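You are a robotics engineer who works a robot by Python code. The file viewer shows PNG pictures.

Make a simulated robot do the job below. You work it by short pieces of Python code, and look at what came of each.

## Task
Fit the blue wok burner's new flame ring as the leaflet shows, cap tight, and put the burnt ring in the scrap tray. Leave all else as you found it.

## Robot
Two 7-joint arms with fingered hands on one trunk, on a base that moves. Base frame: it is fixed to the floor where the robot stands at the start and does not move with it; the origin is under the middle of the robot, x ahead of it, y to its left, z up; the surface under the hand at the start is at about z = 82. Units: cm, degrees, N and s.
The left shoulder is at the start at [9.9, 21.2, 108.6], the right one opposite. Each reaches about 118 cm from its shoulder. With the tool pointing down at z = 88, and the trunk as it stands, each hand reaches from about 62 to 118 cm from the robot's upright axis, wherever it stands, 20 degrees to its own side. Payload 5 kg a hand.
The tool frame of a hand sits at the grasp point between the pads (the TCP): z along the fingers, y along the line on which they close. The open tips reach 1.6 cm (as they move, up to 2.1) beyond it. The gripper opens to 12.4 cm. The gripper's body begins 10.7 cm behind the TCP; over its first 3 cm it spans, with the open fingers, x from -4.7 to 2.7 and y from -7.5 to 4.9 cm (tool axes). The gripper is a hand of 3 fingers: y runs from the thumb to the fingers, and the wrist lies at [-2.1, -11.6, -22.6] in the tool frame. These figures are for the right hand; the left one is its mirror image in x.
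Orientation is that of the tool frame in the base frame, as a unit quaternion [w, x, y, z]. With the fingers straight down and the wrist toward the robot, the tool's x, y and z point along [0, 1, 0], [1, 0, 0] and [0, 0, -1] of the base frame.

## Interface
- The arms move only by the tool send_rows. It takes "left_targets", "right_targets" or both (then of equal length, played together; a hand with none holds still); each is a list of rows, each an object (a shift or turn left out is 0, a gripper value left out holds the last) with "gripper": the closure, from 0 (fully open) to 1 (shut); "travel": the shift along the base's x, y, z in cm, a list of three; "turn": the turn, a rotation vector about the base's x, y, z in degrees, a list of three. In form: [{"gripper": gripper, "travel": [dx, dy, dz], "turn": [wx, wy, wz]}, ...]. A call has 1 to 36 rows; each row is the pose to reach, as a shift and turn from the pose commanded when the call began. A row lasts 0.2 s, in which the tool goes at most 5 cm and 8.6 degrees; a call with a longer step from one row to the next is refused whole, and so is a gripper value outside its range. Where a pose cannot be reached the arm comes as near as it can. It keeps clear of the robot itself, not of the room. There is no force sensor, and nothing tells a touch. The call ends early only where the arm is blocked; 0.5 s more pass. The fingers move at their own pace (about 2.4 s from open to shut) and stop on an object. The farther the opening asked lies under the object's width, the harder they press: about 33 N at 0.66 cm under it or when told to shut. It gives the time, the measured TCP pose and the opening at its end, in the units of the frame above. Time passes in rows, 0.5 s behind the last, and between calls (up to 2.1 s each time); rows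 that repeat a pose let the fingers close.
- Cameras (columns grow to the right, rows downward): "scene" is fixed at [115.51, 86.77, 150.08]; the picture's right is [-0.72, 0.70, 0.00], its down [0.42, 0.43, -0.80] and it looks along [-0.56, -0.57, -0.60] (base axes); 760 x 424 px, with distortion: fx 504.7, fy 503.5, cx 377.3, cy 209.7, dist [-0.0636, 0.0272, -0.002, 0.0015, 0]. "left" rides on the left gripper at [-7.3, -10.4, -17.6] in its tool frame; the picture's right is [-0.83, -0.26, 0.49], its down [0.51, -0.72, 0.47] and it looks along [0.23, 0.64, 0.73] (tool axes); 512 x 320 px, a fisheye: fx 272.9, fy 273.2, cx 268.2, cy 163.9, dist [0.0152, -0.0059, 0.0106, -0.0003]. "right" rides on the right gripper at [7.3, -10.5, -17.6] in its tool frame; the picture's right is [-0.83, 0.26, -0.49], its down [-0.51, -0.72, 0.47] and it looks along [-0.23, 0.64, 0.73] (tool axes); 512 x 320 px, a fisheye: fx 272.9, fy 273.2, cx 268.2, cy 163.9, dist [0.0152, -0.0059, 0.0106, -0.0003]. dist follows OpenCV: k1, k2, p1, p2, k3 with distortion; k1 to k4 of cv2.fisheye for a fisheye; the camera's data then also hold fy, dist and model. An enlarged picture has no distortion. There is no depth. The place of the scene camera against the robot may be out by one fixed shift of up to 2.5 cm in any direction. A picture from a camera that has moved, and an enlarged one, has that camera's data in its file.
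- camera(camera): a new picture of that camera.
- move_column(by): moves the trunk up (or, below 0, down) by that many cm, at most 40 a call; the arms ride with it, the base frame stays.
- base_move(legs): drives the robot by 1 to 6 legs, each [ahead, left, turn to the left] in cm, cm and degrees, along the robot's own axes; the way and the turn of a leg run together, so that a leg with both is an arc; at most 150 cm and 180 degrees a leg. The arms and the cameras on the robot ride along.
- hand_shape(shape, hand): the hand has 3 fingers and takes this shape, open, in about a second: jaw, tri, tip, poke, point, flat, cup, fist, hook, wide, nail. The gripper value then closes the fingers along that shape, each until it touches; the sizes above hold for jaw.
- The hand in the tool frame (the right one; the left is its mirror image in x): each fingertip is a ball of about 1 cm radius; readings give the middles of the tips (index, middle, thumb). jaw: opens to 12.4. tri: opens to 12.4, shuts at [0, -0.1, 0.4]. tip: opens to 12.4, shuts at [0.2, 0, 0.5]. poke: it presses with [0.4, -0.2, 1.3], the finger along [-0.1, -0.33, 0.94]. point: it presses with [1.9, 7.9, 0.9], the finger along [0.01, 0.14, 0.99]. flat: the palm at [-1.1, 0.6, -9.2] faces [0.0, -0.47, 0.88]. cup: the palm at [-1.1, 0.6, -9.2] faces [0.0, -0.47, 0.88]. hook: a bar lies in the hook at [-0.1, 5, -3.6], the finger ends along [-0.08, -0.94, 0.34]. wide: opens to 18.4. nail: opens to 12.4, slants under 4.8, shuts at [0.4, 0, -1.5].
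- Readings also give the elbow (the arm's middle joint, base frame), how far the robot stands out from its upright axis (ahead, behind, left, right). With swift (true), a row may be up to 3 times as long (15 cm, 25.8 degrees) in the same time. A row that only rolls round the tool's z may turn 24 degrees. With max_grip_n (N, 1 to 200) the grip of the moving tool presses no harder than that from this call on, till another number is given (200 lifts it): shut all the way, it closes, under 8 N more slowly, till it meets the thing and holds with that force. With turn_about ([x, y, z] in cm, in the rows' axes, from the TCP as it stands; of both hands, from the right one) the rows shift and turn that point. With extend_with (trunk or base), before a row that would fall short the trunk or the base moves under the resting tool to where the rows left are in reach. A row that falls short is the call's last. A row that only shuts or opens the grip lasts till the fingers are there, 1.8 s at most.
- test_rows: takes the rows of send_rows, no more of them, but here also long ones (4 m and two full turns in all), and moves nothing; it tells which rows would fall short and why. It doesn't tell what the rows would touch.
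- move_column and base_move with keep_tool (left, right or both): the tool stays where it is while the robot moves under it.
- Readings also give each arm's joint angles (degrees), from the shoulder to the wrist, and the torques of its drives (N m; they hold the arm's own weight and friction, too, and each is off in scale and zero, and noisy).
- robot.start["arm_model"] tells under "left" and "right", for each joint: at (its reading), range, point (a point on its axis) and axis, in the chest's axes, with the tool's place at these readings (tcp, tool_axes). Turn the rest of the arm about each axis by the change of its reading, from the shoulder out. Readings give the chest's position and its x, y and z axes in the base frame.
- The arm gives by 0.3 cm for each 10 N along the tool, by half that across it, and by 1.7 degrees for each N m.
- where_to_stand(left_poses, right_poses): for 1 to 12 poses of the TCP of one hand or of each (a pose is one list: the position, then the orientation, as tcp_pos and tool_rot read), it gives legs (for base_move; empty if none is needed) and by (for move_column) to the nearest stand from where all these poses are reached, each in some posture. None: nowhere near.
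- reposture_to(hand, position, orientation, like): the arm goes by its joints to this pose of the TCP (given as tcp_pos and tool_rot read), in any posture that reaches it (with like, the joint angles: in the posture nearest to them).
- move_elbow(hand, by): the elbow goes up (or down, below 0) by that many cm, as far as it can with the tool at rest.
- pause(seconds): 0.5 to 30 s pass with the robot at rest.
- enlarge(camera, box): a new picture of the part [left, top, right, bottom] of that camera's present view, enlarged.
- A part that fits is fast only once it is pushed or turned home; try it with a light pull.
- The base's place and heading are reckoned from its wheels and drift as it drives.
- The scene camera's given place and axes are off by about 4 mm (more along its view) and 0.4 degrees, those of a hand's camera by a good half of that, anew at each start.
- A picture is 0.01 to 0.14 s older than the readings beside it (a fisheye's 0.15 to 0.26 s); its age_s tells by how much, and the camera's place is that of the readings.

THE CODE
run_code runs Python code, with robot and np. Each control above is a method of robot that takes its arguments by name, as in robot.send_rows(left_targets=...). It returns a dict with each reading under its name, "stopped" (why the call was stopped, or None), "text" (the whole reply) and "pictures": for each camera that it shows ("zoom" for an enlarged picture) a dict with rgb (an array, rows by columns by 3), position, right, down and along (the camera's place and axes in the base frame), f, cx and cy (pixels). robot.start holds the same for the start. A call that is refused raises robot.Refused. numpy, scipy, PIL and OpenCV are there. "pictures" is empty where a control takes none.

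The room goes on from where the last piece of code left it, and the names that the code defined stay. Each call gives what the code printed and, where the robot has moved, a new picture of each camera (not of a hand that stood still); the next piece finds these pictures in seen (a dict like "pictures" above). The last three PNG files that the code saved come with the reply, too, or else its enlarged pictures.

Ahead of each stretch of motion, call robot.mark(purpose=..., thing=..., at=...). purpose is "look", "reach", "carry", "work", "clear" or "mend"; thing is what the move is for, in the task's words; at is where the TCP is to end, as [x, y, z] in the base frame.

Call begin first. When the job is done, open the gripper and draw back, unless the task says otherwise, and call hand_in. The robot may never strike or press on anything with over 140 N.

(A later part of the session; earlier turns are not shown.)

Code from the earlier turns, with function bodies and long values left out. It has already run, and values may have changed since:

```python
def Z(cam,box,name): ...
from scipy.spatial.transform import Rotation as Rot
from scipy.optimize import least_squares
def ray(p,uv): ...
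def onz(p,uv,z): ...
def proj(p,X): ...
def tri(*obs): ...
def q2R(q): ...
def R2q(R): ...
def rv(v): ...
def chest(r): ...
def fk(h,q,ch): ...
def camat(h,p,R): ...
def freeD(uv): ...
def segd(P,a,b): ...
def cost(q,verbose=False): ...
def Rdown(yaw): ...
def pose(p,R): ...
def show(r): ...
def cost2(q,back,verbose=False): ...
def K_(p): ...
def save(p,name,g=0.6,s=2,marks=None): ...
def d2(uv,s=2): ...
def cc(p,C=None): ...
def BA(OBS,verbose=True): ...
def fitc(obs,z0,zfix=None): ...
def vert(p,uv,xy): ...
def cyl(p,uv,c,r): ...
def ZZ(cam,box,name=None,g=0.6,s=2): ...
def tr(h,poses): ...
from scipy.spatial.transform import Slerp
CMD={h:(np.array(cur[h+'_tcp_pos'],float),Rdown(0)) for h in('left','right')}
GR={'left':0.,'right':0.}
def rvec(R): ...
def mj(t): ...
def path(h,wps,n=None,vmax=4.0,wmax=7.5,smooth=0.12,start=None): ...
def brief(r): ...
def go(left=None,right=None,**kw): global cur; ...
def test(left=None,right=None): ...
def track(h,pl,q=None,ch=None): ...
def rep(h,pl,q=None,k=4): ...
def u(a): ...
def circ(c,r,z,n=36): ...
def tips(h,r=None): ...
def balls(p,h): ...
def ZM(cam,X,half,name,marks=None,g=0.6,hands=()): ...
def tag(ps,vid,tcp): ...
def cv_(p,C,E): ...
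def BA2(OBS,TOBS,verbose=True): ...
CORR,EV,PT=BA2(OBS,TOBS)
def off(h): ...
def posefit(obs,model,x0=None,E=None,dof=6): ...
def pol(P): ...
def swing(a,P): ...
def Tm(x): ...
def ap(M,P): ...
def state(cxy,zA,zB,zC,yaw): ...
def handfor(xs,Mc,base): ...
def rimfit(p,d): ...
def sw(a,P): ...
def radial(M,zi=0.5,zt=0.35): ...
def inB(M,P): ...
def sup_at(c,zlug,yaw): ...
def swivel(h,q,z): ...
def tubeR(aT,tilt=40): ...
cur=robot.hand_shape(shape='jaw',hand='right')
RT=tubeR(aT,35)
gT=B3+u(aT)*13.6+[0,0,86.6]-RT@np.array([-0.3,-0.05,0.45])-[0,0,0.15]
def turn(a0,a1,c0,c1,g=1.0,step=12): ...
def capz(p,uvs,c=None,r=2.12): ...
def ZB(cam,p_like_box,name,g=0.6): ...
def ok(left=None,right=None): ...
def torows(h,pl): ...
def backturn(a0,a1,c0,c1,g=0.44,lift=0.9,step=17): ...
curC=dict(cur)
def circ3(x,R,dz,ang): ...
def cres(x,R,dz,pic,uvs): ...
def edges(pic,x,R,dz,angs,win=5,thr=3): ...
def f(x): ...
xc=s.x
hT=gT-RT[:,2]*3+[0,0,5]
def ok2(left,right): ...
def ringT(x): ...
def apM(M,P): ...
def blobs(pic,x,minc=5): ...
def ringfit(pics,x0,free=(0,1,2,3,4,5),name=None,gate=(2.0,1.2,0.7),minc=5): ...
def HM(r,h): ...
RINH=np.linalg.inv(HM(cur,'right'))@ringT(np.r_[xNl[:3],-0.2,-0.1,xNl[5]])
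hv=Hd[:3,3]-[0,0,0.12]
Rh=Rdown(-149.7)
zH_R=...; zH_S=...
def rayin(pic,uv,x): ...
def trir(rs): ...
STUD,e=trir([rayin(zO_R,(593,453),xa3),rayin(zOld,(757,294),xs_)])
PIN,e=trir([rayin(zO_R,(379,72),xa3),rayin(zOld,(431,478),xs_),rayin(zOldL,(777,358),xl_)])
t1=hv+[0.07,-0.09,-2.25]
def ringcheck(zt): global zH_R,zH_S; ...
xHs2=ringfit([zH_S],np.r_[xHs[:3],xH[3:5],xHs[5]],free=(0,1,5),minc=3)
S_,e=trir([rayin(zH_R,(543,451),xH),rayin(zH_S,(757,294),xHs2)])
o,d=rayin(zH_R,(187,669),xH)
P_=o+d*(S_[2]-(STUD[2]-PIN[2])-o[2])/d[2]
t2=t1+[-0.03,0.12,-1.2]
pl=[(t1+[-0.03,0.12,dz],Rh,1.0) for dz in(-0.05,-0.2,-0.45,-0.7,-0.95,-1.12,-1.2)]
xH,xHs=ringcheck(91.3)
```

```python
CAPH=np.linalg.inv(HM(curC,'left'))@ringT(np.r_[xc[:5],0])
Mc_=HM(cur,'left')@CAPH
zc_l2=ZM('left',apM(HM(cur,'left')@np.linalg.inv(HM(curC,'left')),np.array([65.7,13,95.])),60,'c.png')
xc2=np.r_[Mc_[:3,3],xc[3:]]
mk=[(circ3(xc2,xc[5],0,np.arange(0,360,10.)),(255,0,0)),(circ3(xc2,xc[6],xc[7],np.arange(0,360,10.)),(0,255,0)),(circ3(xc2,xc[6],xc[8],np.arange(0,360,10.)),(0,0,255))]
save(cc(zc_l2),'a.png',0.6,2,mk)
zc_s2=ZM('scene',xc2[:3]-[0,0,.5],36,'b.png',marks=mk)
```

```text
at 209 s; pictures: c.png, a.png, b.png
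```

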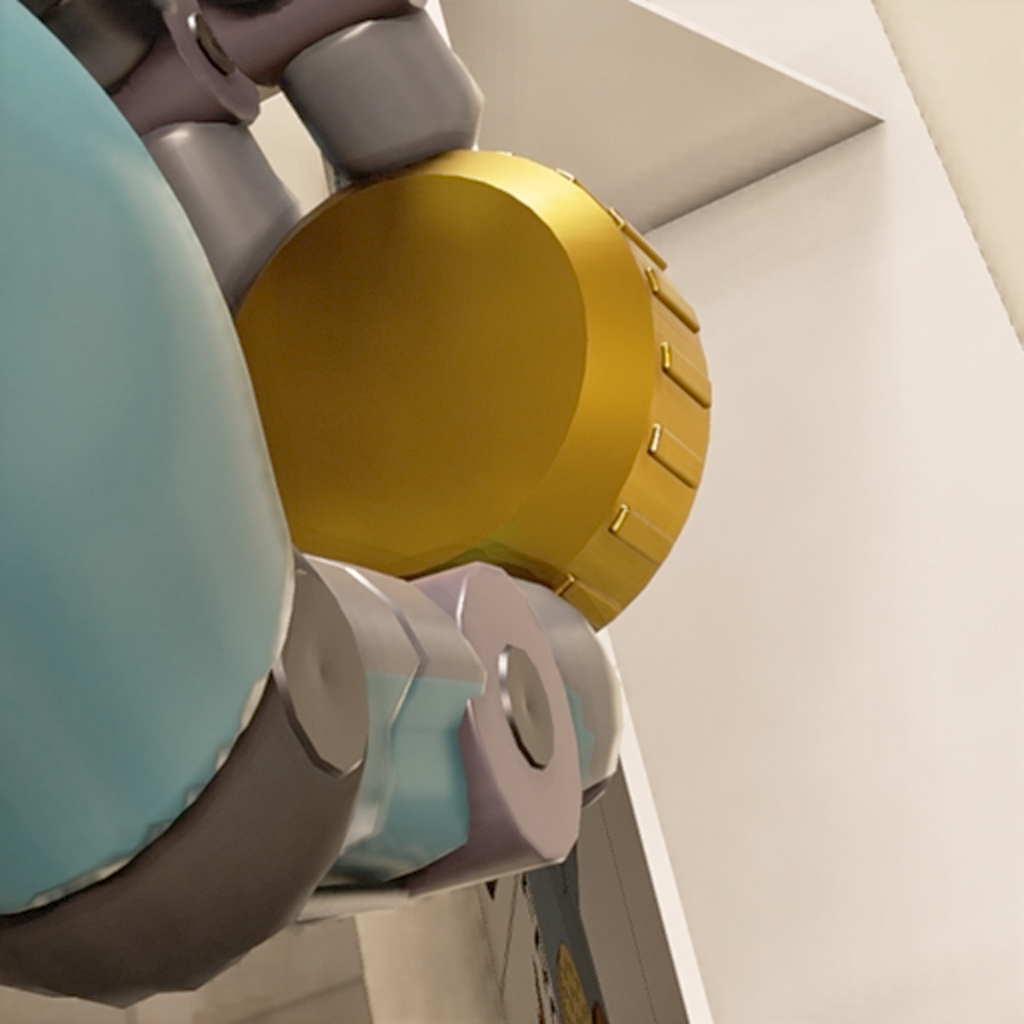

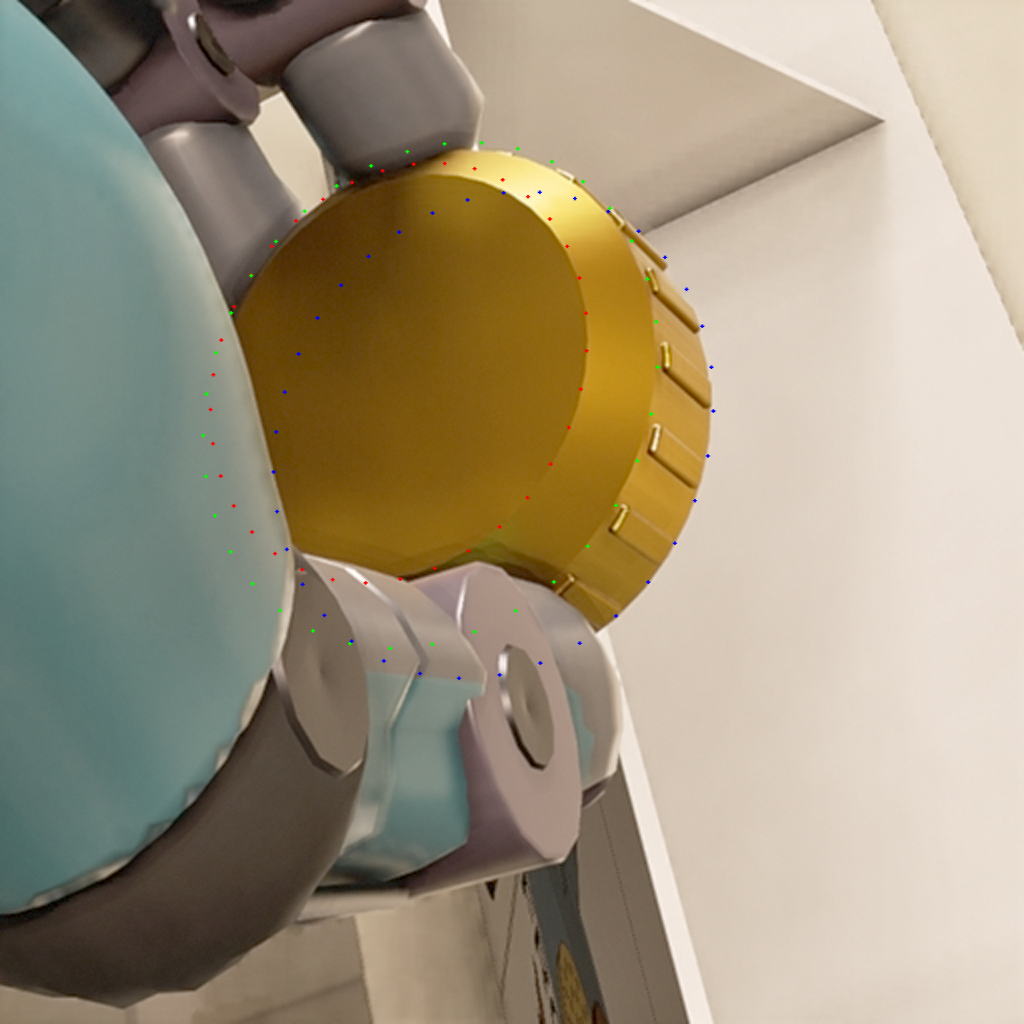

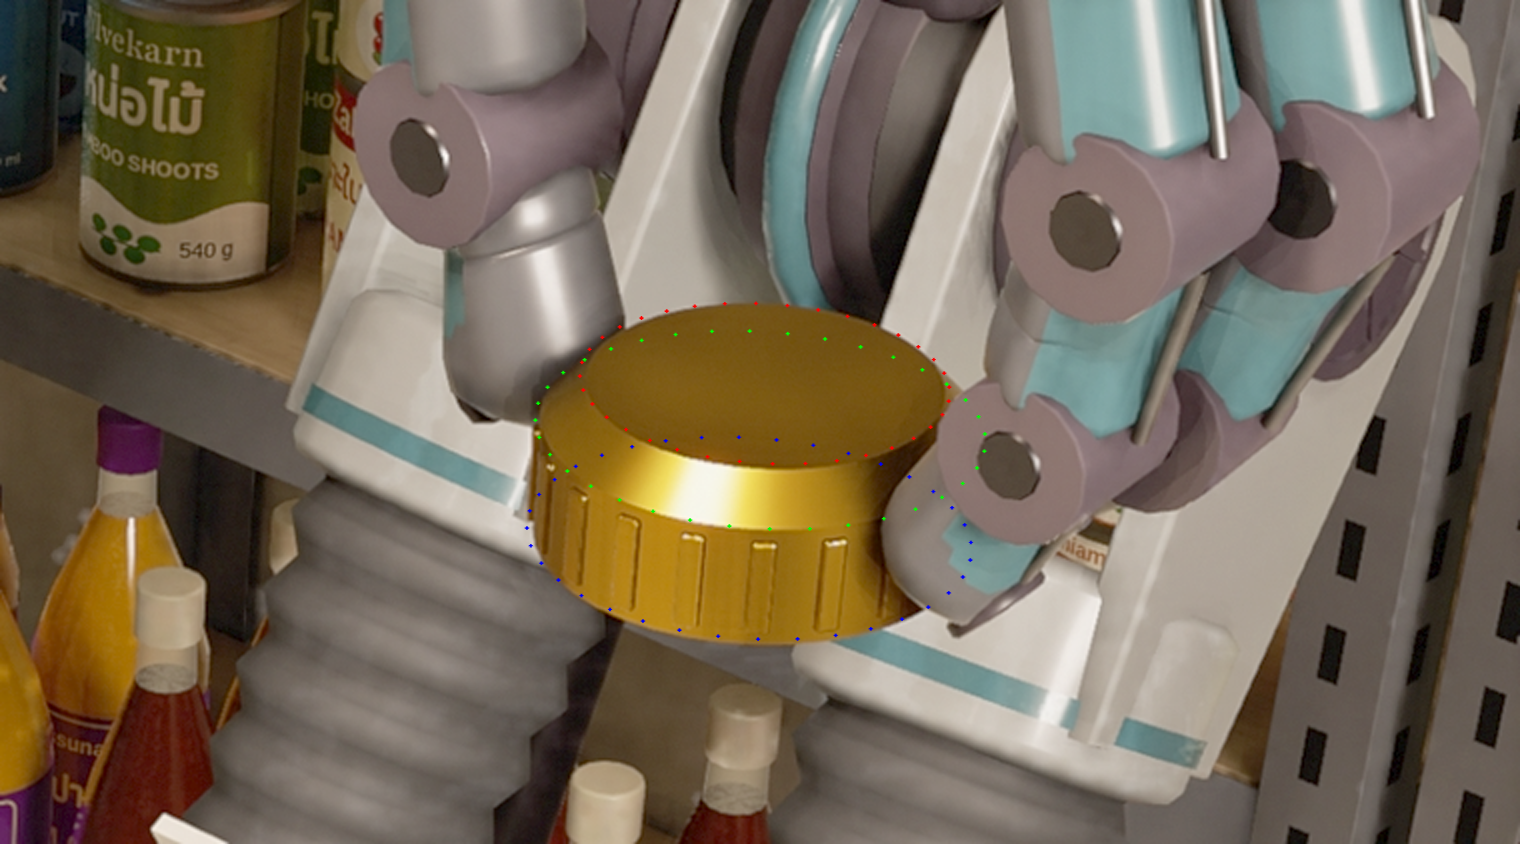

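```python
p0=CMD['right'][0];GRs=GR['right'];GR['right']=0.13
SL=Slerp([0,1],Rot.from_matrix([Rdown(-75),RT]))
plR=path('right',[(p0+[0,0,6.0],Rh,0.13),([63.5,11,99],Rdown(-120),0.2),([59,7.5,99],Rdown(-80),0.35),([55.5,4.7,97],SL(0.6).as_matrix(),0.48),(hT,RT,0.52),(gT,RT,0.52)],vmax=2.2,wmax=7.2)
GR['right']=GRs
hC=np.array([65.52,12.96,95.3])
plL=path('left',[([64.8,29,118],Rdown(95)),([65.5,15.5,106],Rdown(95)),(hC+[0,0,3],Rdown(95)),(hC,Rdown(95))],vmax=3.6)
d_=len(plR)-len(plL)+3
plL=[(CMD['left'][0],CMD['left'][1],1.0)]*d_+plL
plR=plR+[(gT,RT,1.0)]*(len(plL)-len(plR)+2)
print(len(plR),len(plL),d_)
rep('right',plR,k=4)
for i in range(0,len(plL),3): print(i,plR[i][0],plL[i][0])
good=ok2(plL,plR)
```

```text
31 29 12
0 [ 105.   -2. -104.   62.  -69.  107.   34.] el [ 53. -16. 125.] wr [ 75.  21. 114.] e0.0 leaf 22.5
4 [ 109.   -0. -102.   67.  -68.  111.   31.] el [ 53. -17. 128.] wr [ 73.  21. 120.] e0.0 leaf 23.2
8 [ 113.    2. -104.   80.  -77.  112.   13.] el [ 53. -19. 132.] wr [ 66.  22. 121.] e0.0 leaf 20.9
12 [ 116.    6. -107.   96.  -88.  110.   -3.] el [ 53. -23. 134.] wr [ 57.  20. 122.] e0.0 leaf 22.4
16 [ 119.   12. -112.  118. -109.  102.   -2.] el [ 52. -28. 136.] wr [ 45.  13. 119.] e0.0 leaf 31.4
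20 [ 117.   15. -125.  132. -141.   99.   10.] el [ 52. -31. 134.] wr [ 36.   4. 112.] e0.0 leaf 40.8
24 [ 112.   13. -130.  127. -148.   96.   12.] el [ 53. -29. 129.] wr [ 36.   4. 105.] e0.0 leaf 38.6
28 [ 111.   13. -130.  126. -149.   96.   12.] el [ 53. -29. 129.] wr [ 36.   4. 104.] e0.0 leaf 38.4
30 [ 111.   13. -130.  126. -149.   96.   12.] el [ 53. -29. 129.] wr [ 36.   4. 104.] e0.0 leaf 38.4
0 [65.83 12.91 91.19] [ 64.  49. 120.]
3 [65.61 12.73 96.14] [ 64.  49. 120.]
6 [64.19 11.56 98.29] [ 64.  49. 120.]
9 [62.19  9.98 99.  ] [ 64.  49. 120.]
12 [59.89  8.19 98.99] [ 64.04  48.05 119.91]
15 [57.46  6.27 98.12] [ 64.4   38.97 119.  ]
18 [55.08  4.36 96.26] [ 64.81  29.13 117.22]
21 [54.29  3.74 92.04] [ 65.2   21.21 111.07]
24 [55.12  4.42 87.33] [ 65.5   14.82 103.46]
27 [55.18  4.46 86.99] [65.52 12.96 95.87]
every row is in reach
left fingertips at the last pose, as now bent (base frame): [[66.0, 16.2, 94.8], [63.7, 15.5, 94.8], [65.8, 9.7, 95.0]]
right fingertips at the last pose, as now bent (base frame): [[59.3, 0.9, 87.2], [57.7, -0.4, 85.8], [51.9, 8.8, 86.8]]
at 209 s; pictures: scene
```

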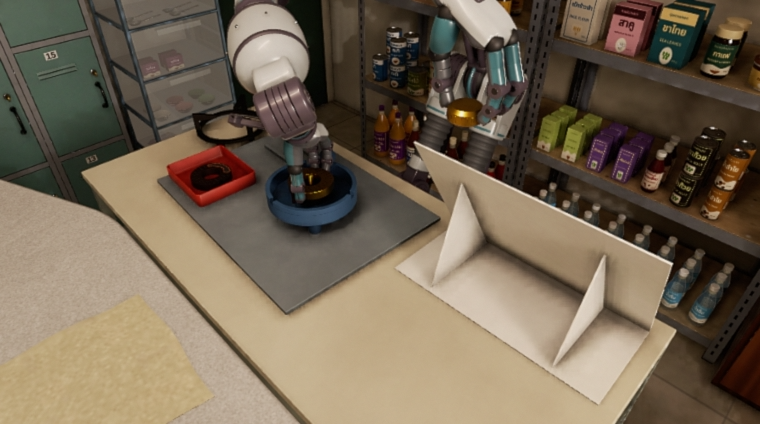

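```python
robot.mark(purpose='clear',thing='new flame ring',at=list(p0+[0,0,6]))
r=go(right=[(p0+[0,0,0.1],Rh,0.13),(p0+[0,0,0.2],Rh,0.13),(p0+[0,0,0.3],Rh,0.13)])
if cur['right_opening']>9.9:
    robot.mark(purpose='carry',thing='brass cap',at=list(hC))
    r=go(left=plL,right=plR)
    zC_S=ZM('scene',[65.7,13,92.5],24,'a.png');zC_L=ZM('left',[66.2,13,93],62,'b.png')
```

```text
t 210.5 stopped None
left [ 64.01  48.94 120.11] err [ 0.01 -0.06  0.11] rot err [-0.23 -0.01  0.04] open 3.93 
  q [152.5, 60.7, -128.8, 106.1, 80.5, -108.9, 129.4] elbow [26.08, 61.39, 146.29] 
  tips [[-0.77, 3.28, 0.51], [1.58, 2.88, 0.56], [-0.03, -3.23, 0.28]] tq [30.34, -15.9, 20.12, -2.35, -1.3, -0.71, 0.4]
right [65.89 12.86 91.1 ] err [ 0.06 -0.05  0.19] rot err [-0.01 -0.26  0.11] open 10.93 
  q [104.7, -1.7, -103.6, 61.7, -68.8, 106.4, 33.9] elbow [52.76, -16.36, 125.07] 
  tips [[0.93, 6.38, 0.49], [-1.53, 6.33, 0.5], [0.0, -6.5, 0.45]] tq [68.56, -0.98, 11.26, 1.1, 0.48, 0.77, -0.06]
chest [3.45, -0.03, 131.09] [0.21, 0.38, -0.1]
t 217.2 stopped None
left [65.42 12.85 95.18] err [-0.1  -0.11 -0.12] rot err [-0.11 -0.    0.04] open 3.94 
  q [124.4, 23.3, -123.0, 102.2, 90.5, -97.1, 169.6] elbow [49.74, 37.51, 138.8] 
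  tips [[-0.77, 3.28, 0.51], [1.58, 2.88, 0.56], [-0.03, -3.23, 0.28]] tq [42.37, 1.47, 17.98, 0.23, -0.73, -1.17, 0.32]
right [55.08  4.37 87.18] err [-0.1  -0.09  0.19] rot err [0.09 0.2  0.14] open 2.6 
  q [113.1, 12.0, -131.0, 126.9, -147.5, 95.4, 13.0] elbow [52.69, -28.45, 129.82] 
  tips [[0.72, 2.1, 0.53], [-1.53, 2.05, 0.43], [0.07, -2.59, 0.47]] tq [52.7, 0.51, 9.93, 5.27, -0.68, 0.65, -0.11]
chest [3.49, 0.05, 130.99] [0.21, 0.38, -0.1]
at 217 s; pictures: scene, right, left, a.png, b.png
```

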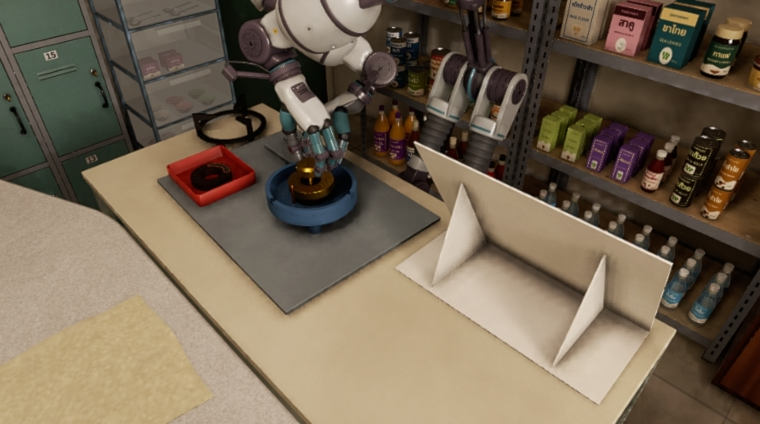

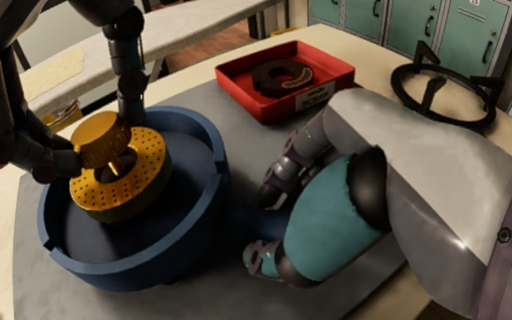

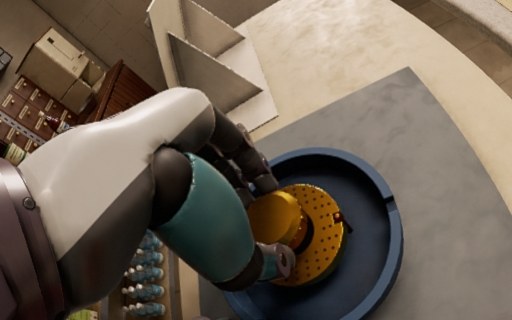

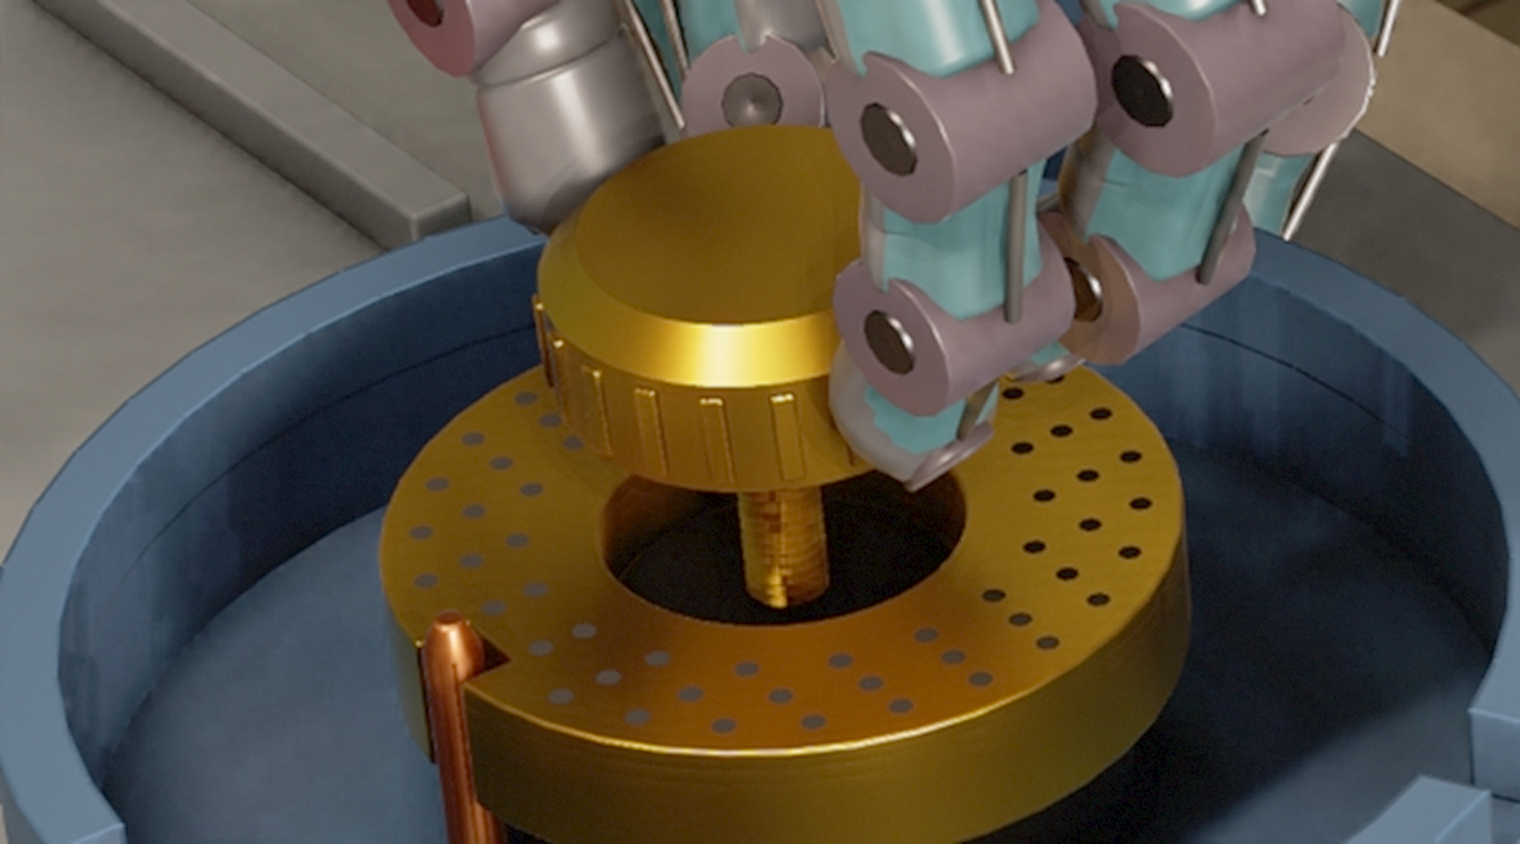

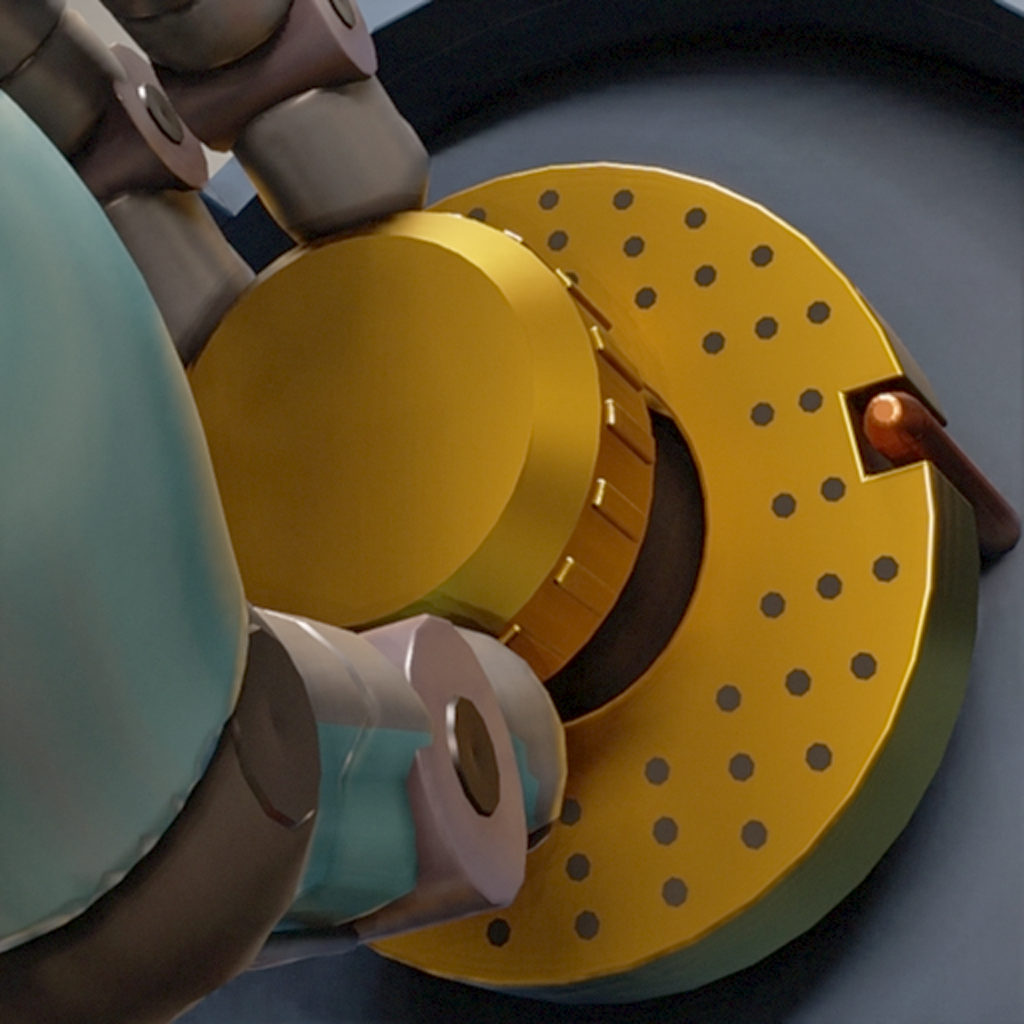

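```python
zC_R=ZM('right',[65.7,13,93],52,'c.png')
x0=[65.7,13.07,91.25,0,0,-6.2]
xS=ringfit([zC_S],x0,free=(0,1,5),minc=3,gate=(3,2,1))
xL=ringfit([zC_L],x0,gate=(3,2,1))
xR=ringfit([zC_R],x0,gate=(3,2,1),name=['a.png'])
```

```text
ring [65.69 13.1  91.25  0.    0.   -5.98] n [47] rms 0.018
ring [65.77 12.91 91.39  0.18 -0.43 -6.04] n [32] rms 0.015
ring [65.56 12.96 91.27  0.19  0.24 -5.93] n [40] rms 0.009
at 217 s; pictures: c.png, a.png
```

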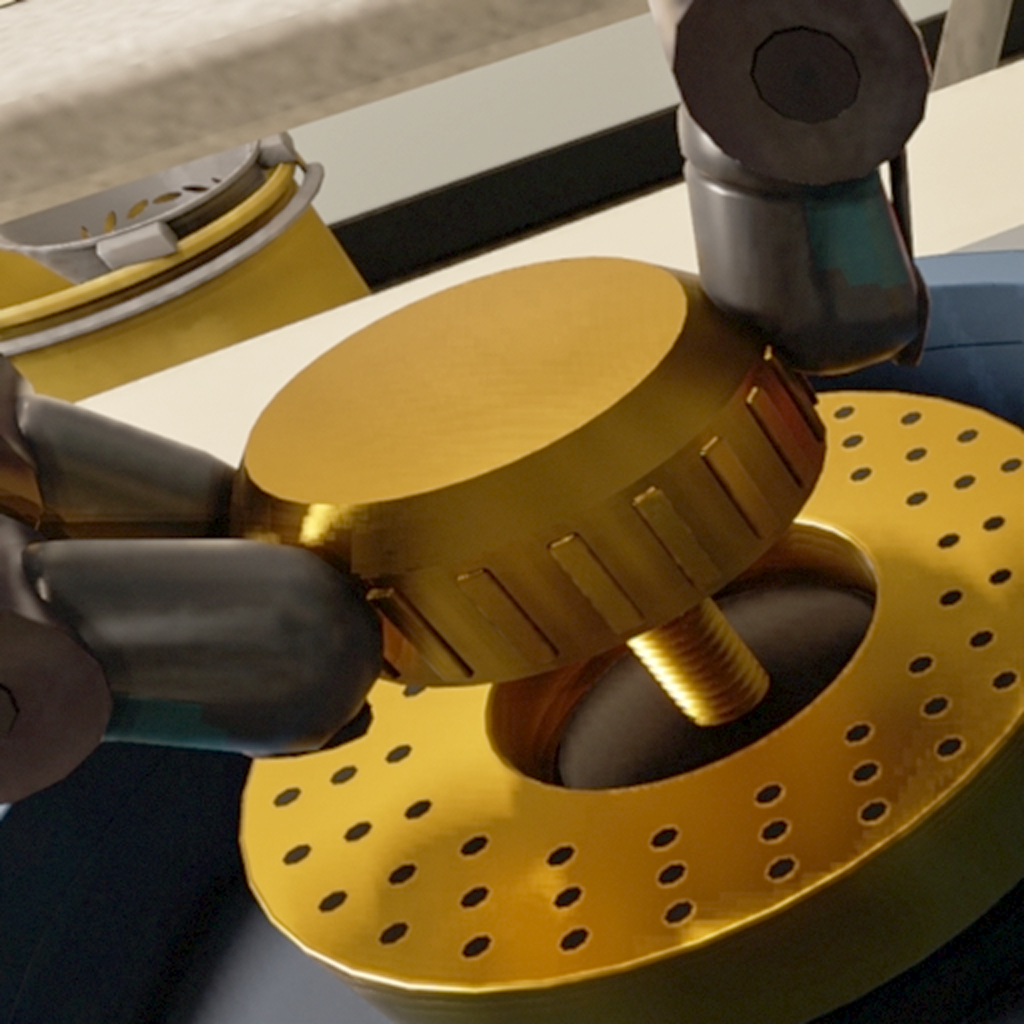

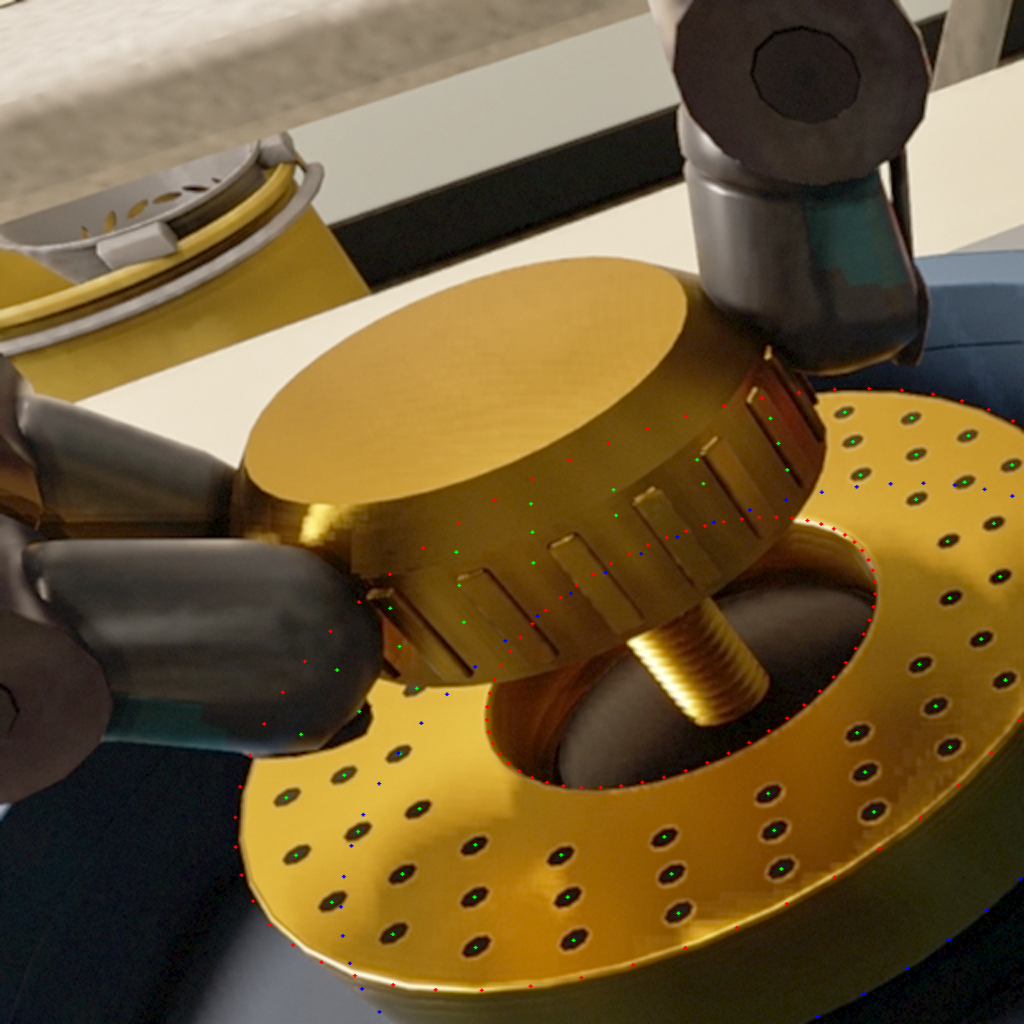

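```python
CORR['id']=np.zeros(6)
XRING=np.array([65.69,13.09,91.25,0,0,-6.0])
def reg(pic,x,xt=None):
    q=cc(pic);D=ringT(XRING if xt is None else xt)@np.linalg.inv(ringT(x));q=dict(q)
    q['position']=apM(D,q['position'])
    for k in('right','down','along'): q[k]=D[:3,:3]@q[k]
    q['cam']='id';return q
pS_,pL_,pR_=reg(zC_S,xS),reg(zC_L,xL),reg(zC_R,xR)
oT=[(pS_,[(576,238),(610,180),(680,140),(770,125),(830,128),(600,285),(660,314),(730,324),(800,319)]),
    (pL_,[(310,243),(390,236),(460,255),(515,310),(533,390),(520,470),(480,545),(430,595),(240,295),(200,360)]),
    (pR_,[(245,465),(270,400),(350,335),(450,287),(550,261),(640,262),(686,300),(660,365),(600,415),(500,468),(400,498),(300,502)])]
def capfit(oT,x0,R=None,refine=True,names=None):
    def f(x): return np.concatenate([cres(x,R or x[5],0,p,np.array(v,float)) for p,v in oT])
    s=least_squares(f,np.r_[x0[:5],2.15],loss='soft_l1',f_scale=0.03);x=s.x
    if R: x[5]=R
    if refine:
        o2=[]
        for p,v in oT:
            q=cc(p);A=np.arange(0,360,2.);U=(proj(q,circ3(x,x[5],0,A))+.5)*2-.5
            angs=[A[np.linalg.norm(U-np.array(w),axis=1).argmin()] for w in v]
            angs=sorted(set(angs+[a+4 for a in angs]+[a-4 for a in angs]))
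            o2.append((p,edges(p,x,x[5],0,angs,win=3.5,thr=1.0)))
        oT=[o for o in o2 if len(o[1])>0];s=least_squares(f,x,loss='soft_l1',f_scale=0.015);x=s.x
        if R: x[5]=R
    print('cap',x,'rms %.3f'%np.sqrt((s.fun**2).mean()),[len(v) for p,v in oT],'offset of top',x[:2]-XRING[:2],'of bottom',circ3(x,0,-2,[0.])[0]-XRING[:3])
    return x
xCap=capfit(oT,[65.7,13,95.3,0,0])
A=np.arange(0,360,8.)
mk=[(circ3(xCap,xCap[5],0,A),(255,0,0)),(circ3(xCap,2.6,-.55,A),(0,255,0)),(circ3(xCap,2.6,-1.95,A),(0,0,255))]
save(pS_,'a.png',.6,2,mk);save(pL_,'b.png',.6,2,mk);save(pR_,'c.png',.6,2,mk)
```

```text
cap [65.63 13.1  95.39 -0.21  2.52  2.1 ] rms 0.012 [24, 27, 36] offset of top [-0.06  0.01] of bottom [-0.15  0.    2.14]
at 217 s; pictures: a.png, b.png, c.png
```

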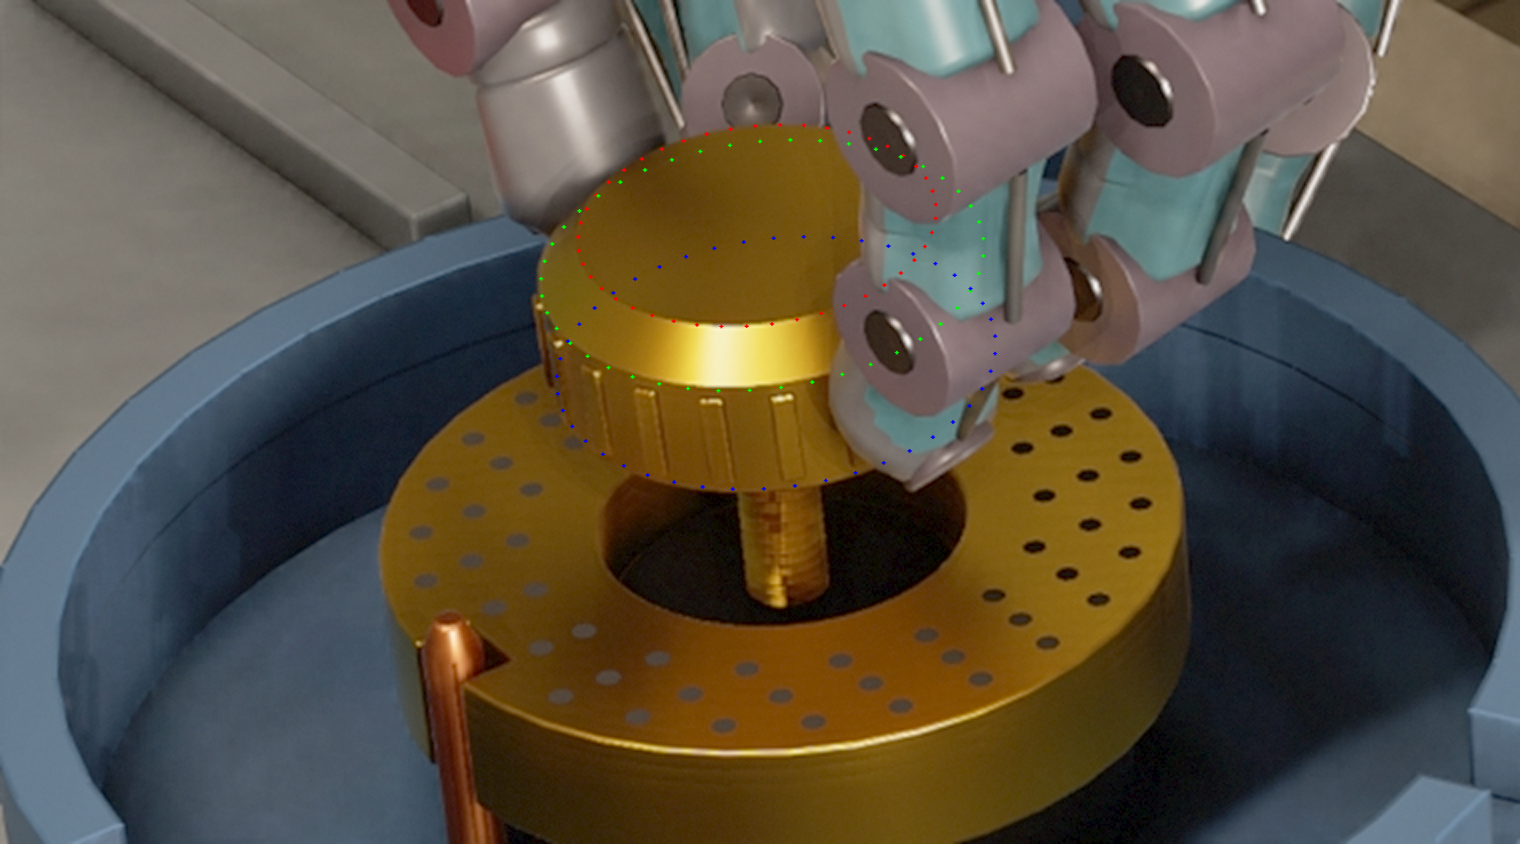

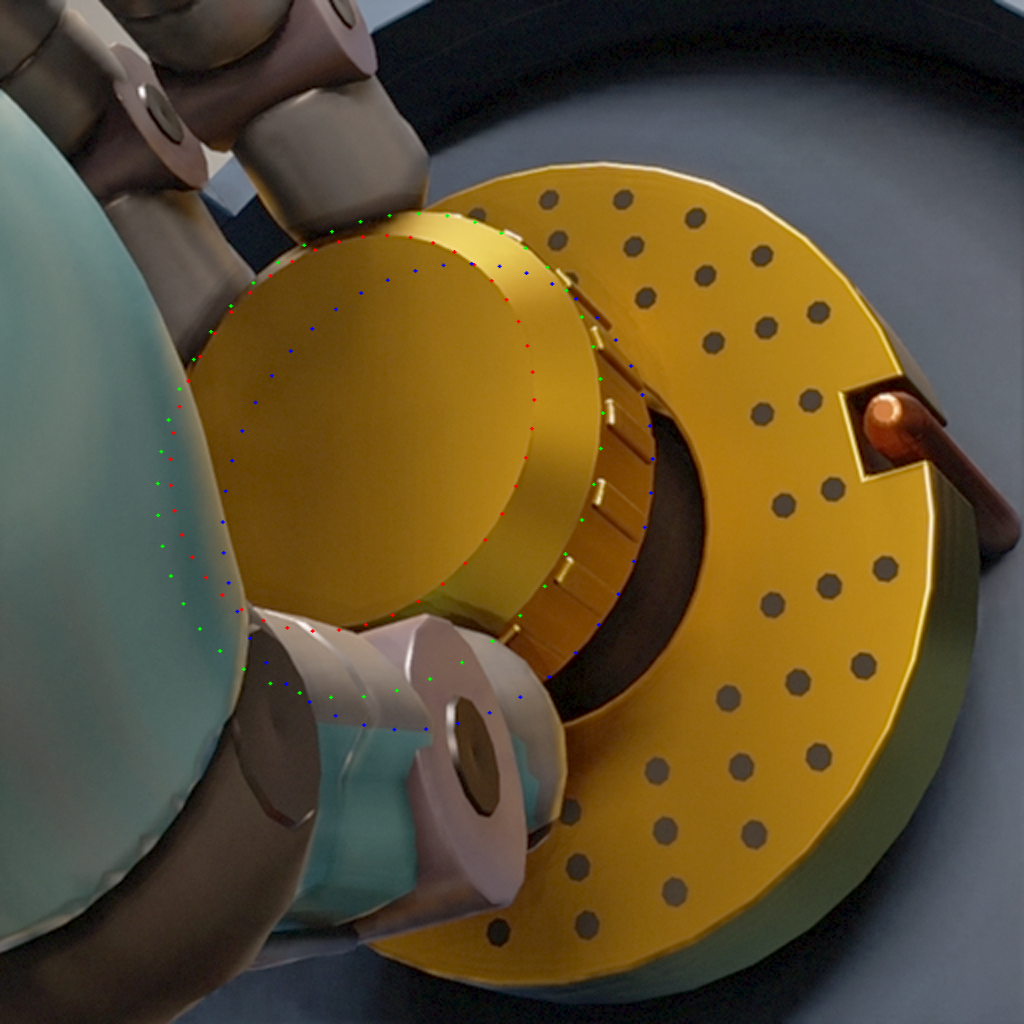

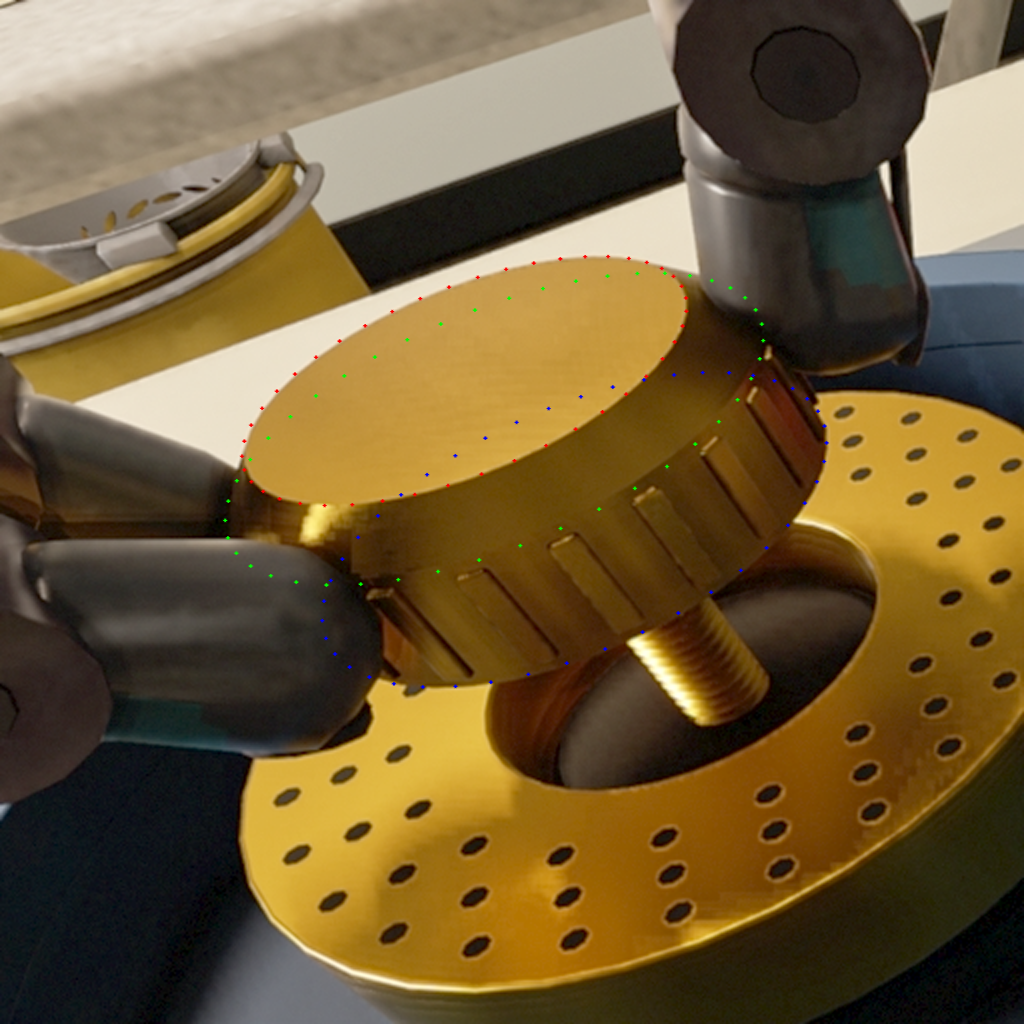

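```python
def cmdM(h): 
    M=np.eye(4);M[:3,3],M[:3,:3]=CMD[h];return M
def capT(x): return ringT(np.r_[x[:5],0])
CINC=np.linalg.inv(cmdM('left'))@capT(xCap)   # cap in commanded hand
def capHand(z,th=0,dxy=(0,0)):
    M=ringT([XRING[0]+dxy[0],XRING[1]+dxy[1],z,0,0,th])@np.linalg.inv(CINC);return M[:3,3],M[:3,:3]
pl=[capHand(z_)+(1.0,) for z_ in (95.3,95.05,94.7,94.35,94.1,93.98)]
robot.mark(purpose='carry',thing='brass cap',at=list(pl[-1][0]))
r=go(left=pl)
def capcheck(x0,cams='SLR',angs=None,show=True):
    global pS_,pL_,pR_
    zS=ZM('scene',[65.7,13,92],24,'a.png');xS=ringfit([zS],XRING,free=(0,1,5),minc=3,gate=(3,2,1));pS_=reg(zS,xS);ps=[pS_]
    zR=ZM('right',[65.7,13,92.5],52,'c.png');xR=ringfit([zR],XRING,gate=(3,2,1));pR_=reg(zR,xR);ps.append(pR_)
    if 'L' in cams:
        zL=ZM('left',[66.2,13,92.5],66,'b.png');xL=ringfit([zL],XRING,gate=(3,2,1));pL_=reg(zL,xL);ps.append(pL_)
    return ps
ps=capcheck(None)
def capauto(ps,x0,angsets):
    x=np.r_[x0[:5],2.1]
    for win in (9,4,3):
        o=[(p,edges(p,x,2.1,0,a,win=win,thr=1.0)) for p,a in zip(ps,angsets)]
        f=lambda y:np.concatenate([cres(y,2.1,0,p,v) for p,v in o if len(v)])
        s=least_squares(f,x[:5],loss='cauchy',f_scale=0.02);x[:5]=s.x
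    print('cap',x,'med res %.3f'%np.median(np.abs(s.fun)),[len(v) for p,v in o],'offset of top',x[:2]-XRING[:2],'of bottom',circ3(x,0,-2,[0.])[0]-XRING[:3])
    A=np.arange(0,360,8.);mk=[(circ3(x,2.1,0,A),(255,0,0)),(circ3(x,2.6,-.55,A),(0,255,0)),(circ3(x,2.6,-1.95,A),(0,0,255))]
    for p,nm in zip(ps,('a.png','c.png','b.png')): save(p,nm,.6,2,mk)
    return x
ANG=[np.r_[np.arange(-135,75,6.)],np.arange(0,360,6.),np.arange(-75,150,6.)]
xCap2=capauto(ps,np.r_[XRING[:2],94.0,0,0],ANG)
```

```text
t 218.8 stopped None
left [65.6  12.87 93.86] err [ 0.01 -0.08 -0.02] rot err [0.01 0.12 0.04] open 3.95 
  q [123.9, 22.7, -124.3, 102.7, 88.3, -95.5, 172.2] elbow [49.94, 36.96, 138.36] 
  tips [[-0.77, 3.28, 0.51], [1.58, 2.88, 0.56], [0.05, -3.19, 0.35]] tq [42.75, 1.3, 17.29, -0.72, -0.86, -1.16, 0.38]
right [55.13  4.41 87.17] err [-0.05 -0.05  0.18] rot err [ 0.14  0.37 -0.2 ] open 2.12 
  q [112.9, 12.0, -131.0, 126.8, -147.4, 95.3, 13.1] elbow [52.6, -28.59, 129.7] 
  tips [[0.97, 1.81, 0.37], [-1.48, 2.08, 0.44], [0.11, -2.27, 0.35]] tq [54.82, 0.7, 9.76, 4.66, -0.98, 1.2, -0.06]
chest [3.44, 0.06, 131.04] [0.21, 0.38, -0.1]
ring [65.7  13.12 91.25  0.    0.   -5.95] n [39] rms 0.017
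ring [65.47 13.08 91.32  0.08  0.07 -5.92] n [33] rms 0.018
ring [65.73 12.97 91.34  0.2  -0.59 -5.99] n [28] rms 0.008
cap [65.76 13.08 94.1   0.22  0.7   2.1 ] med res 0.006 [33, 59, 36] offset of top [ 0.07 -0.01] of bottom [ 0.04 -0.    0.85]
at 219 s; pictures: scene, right, left, a.png, c.png, b.png
```

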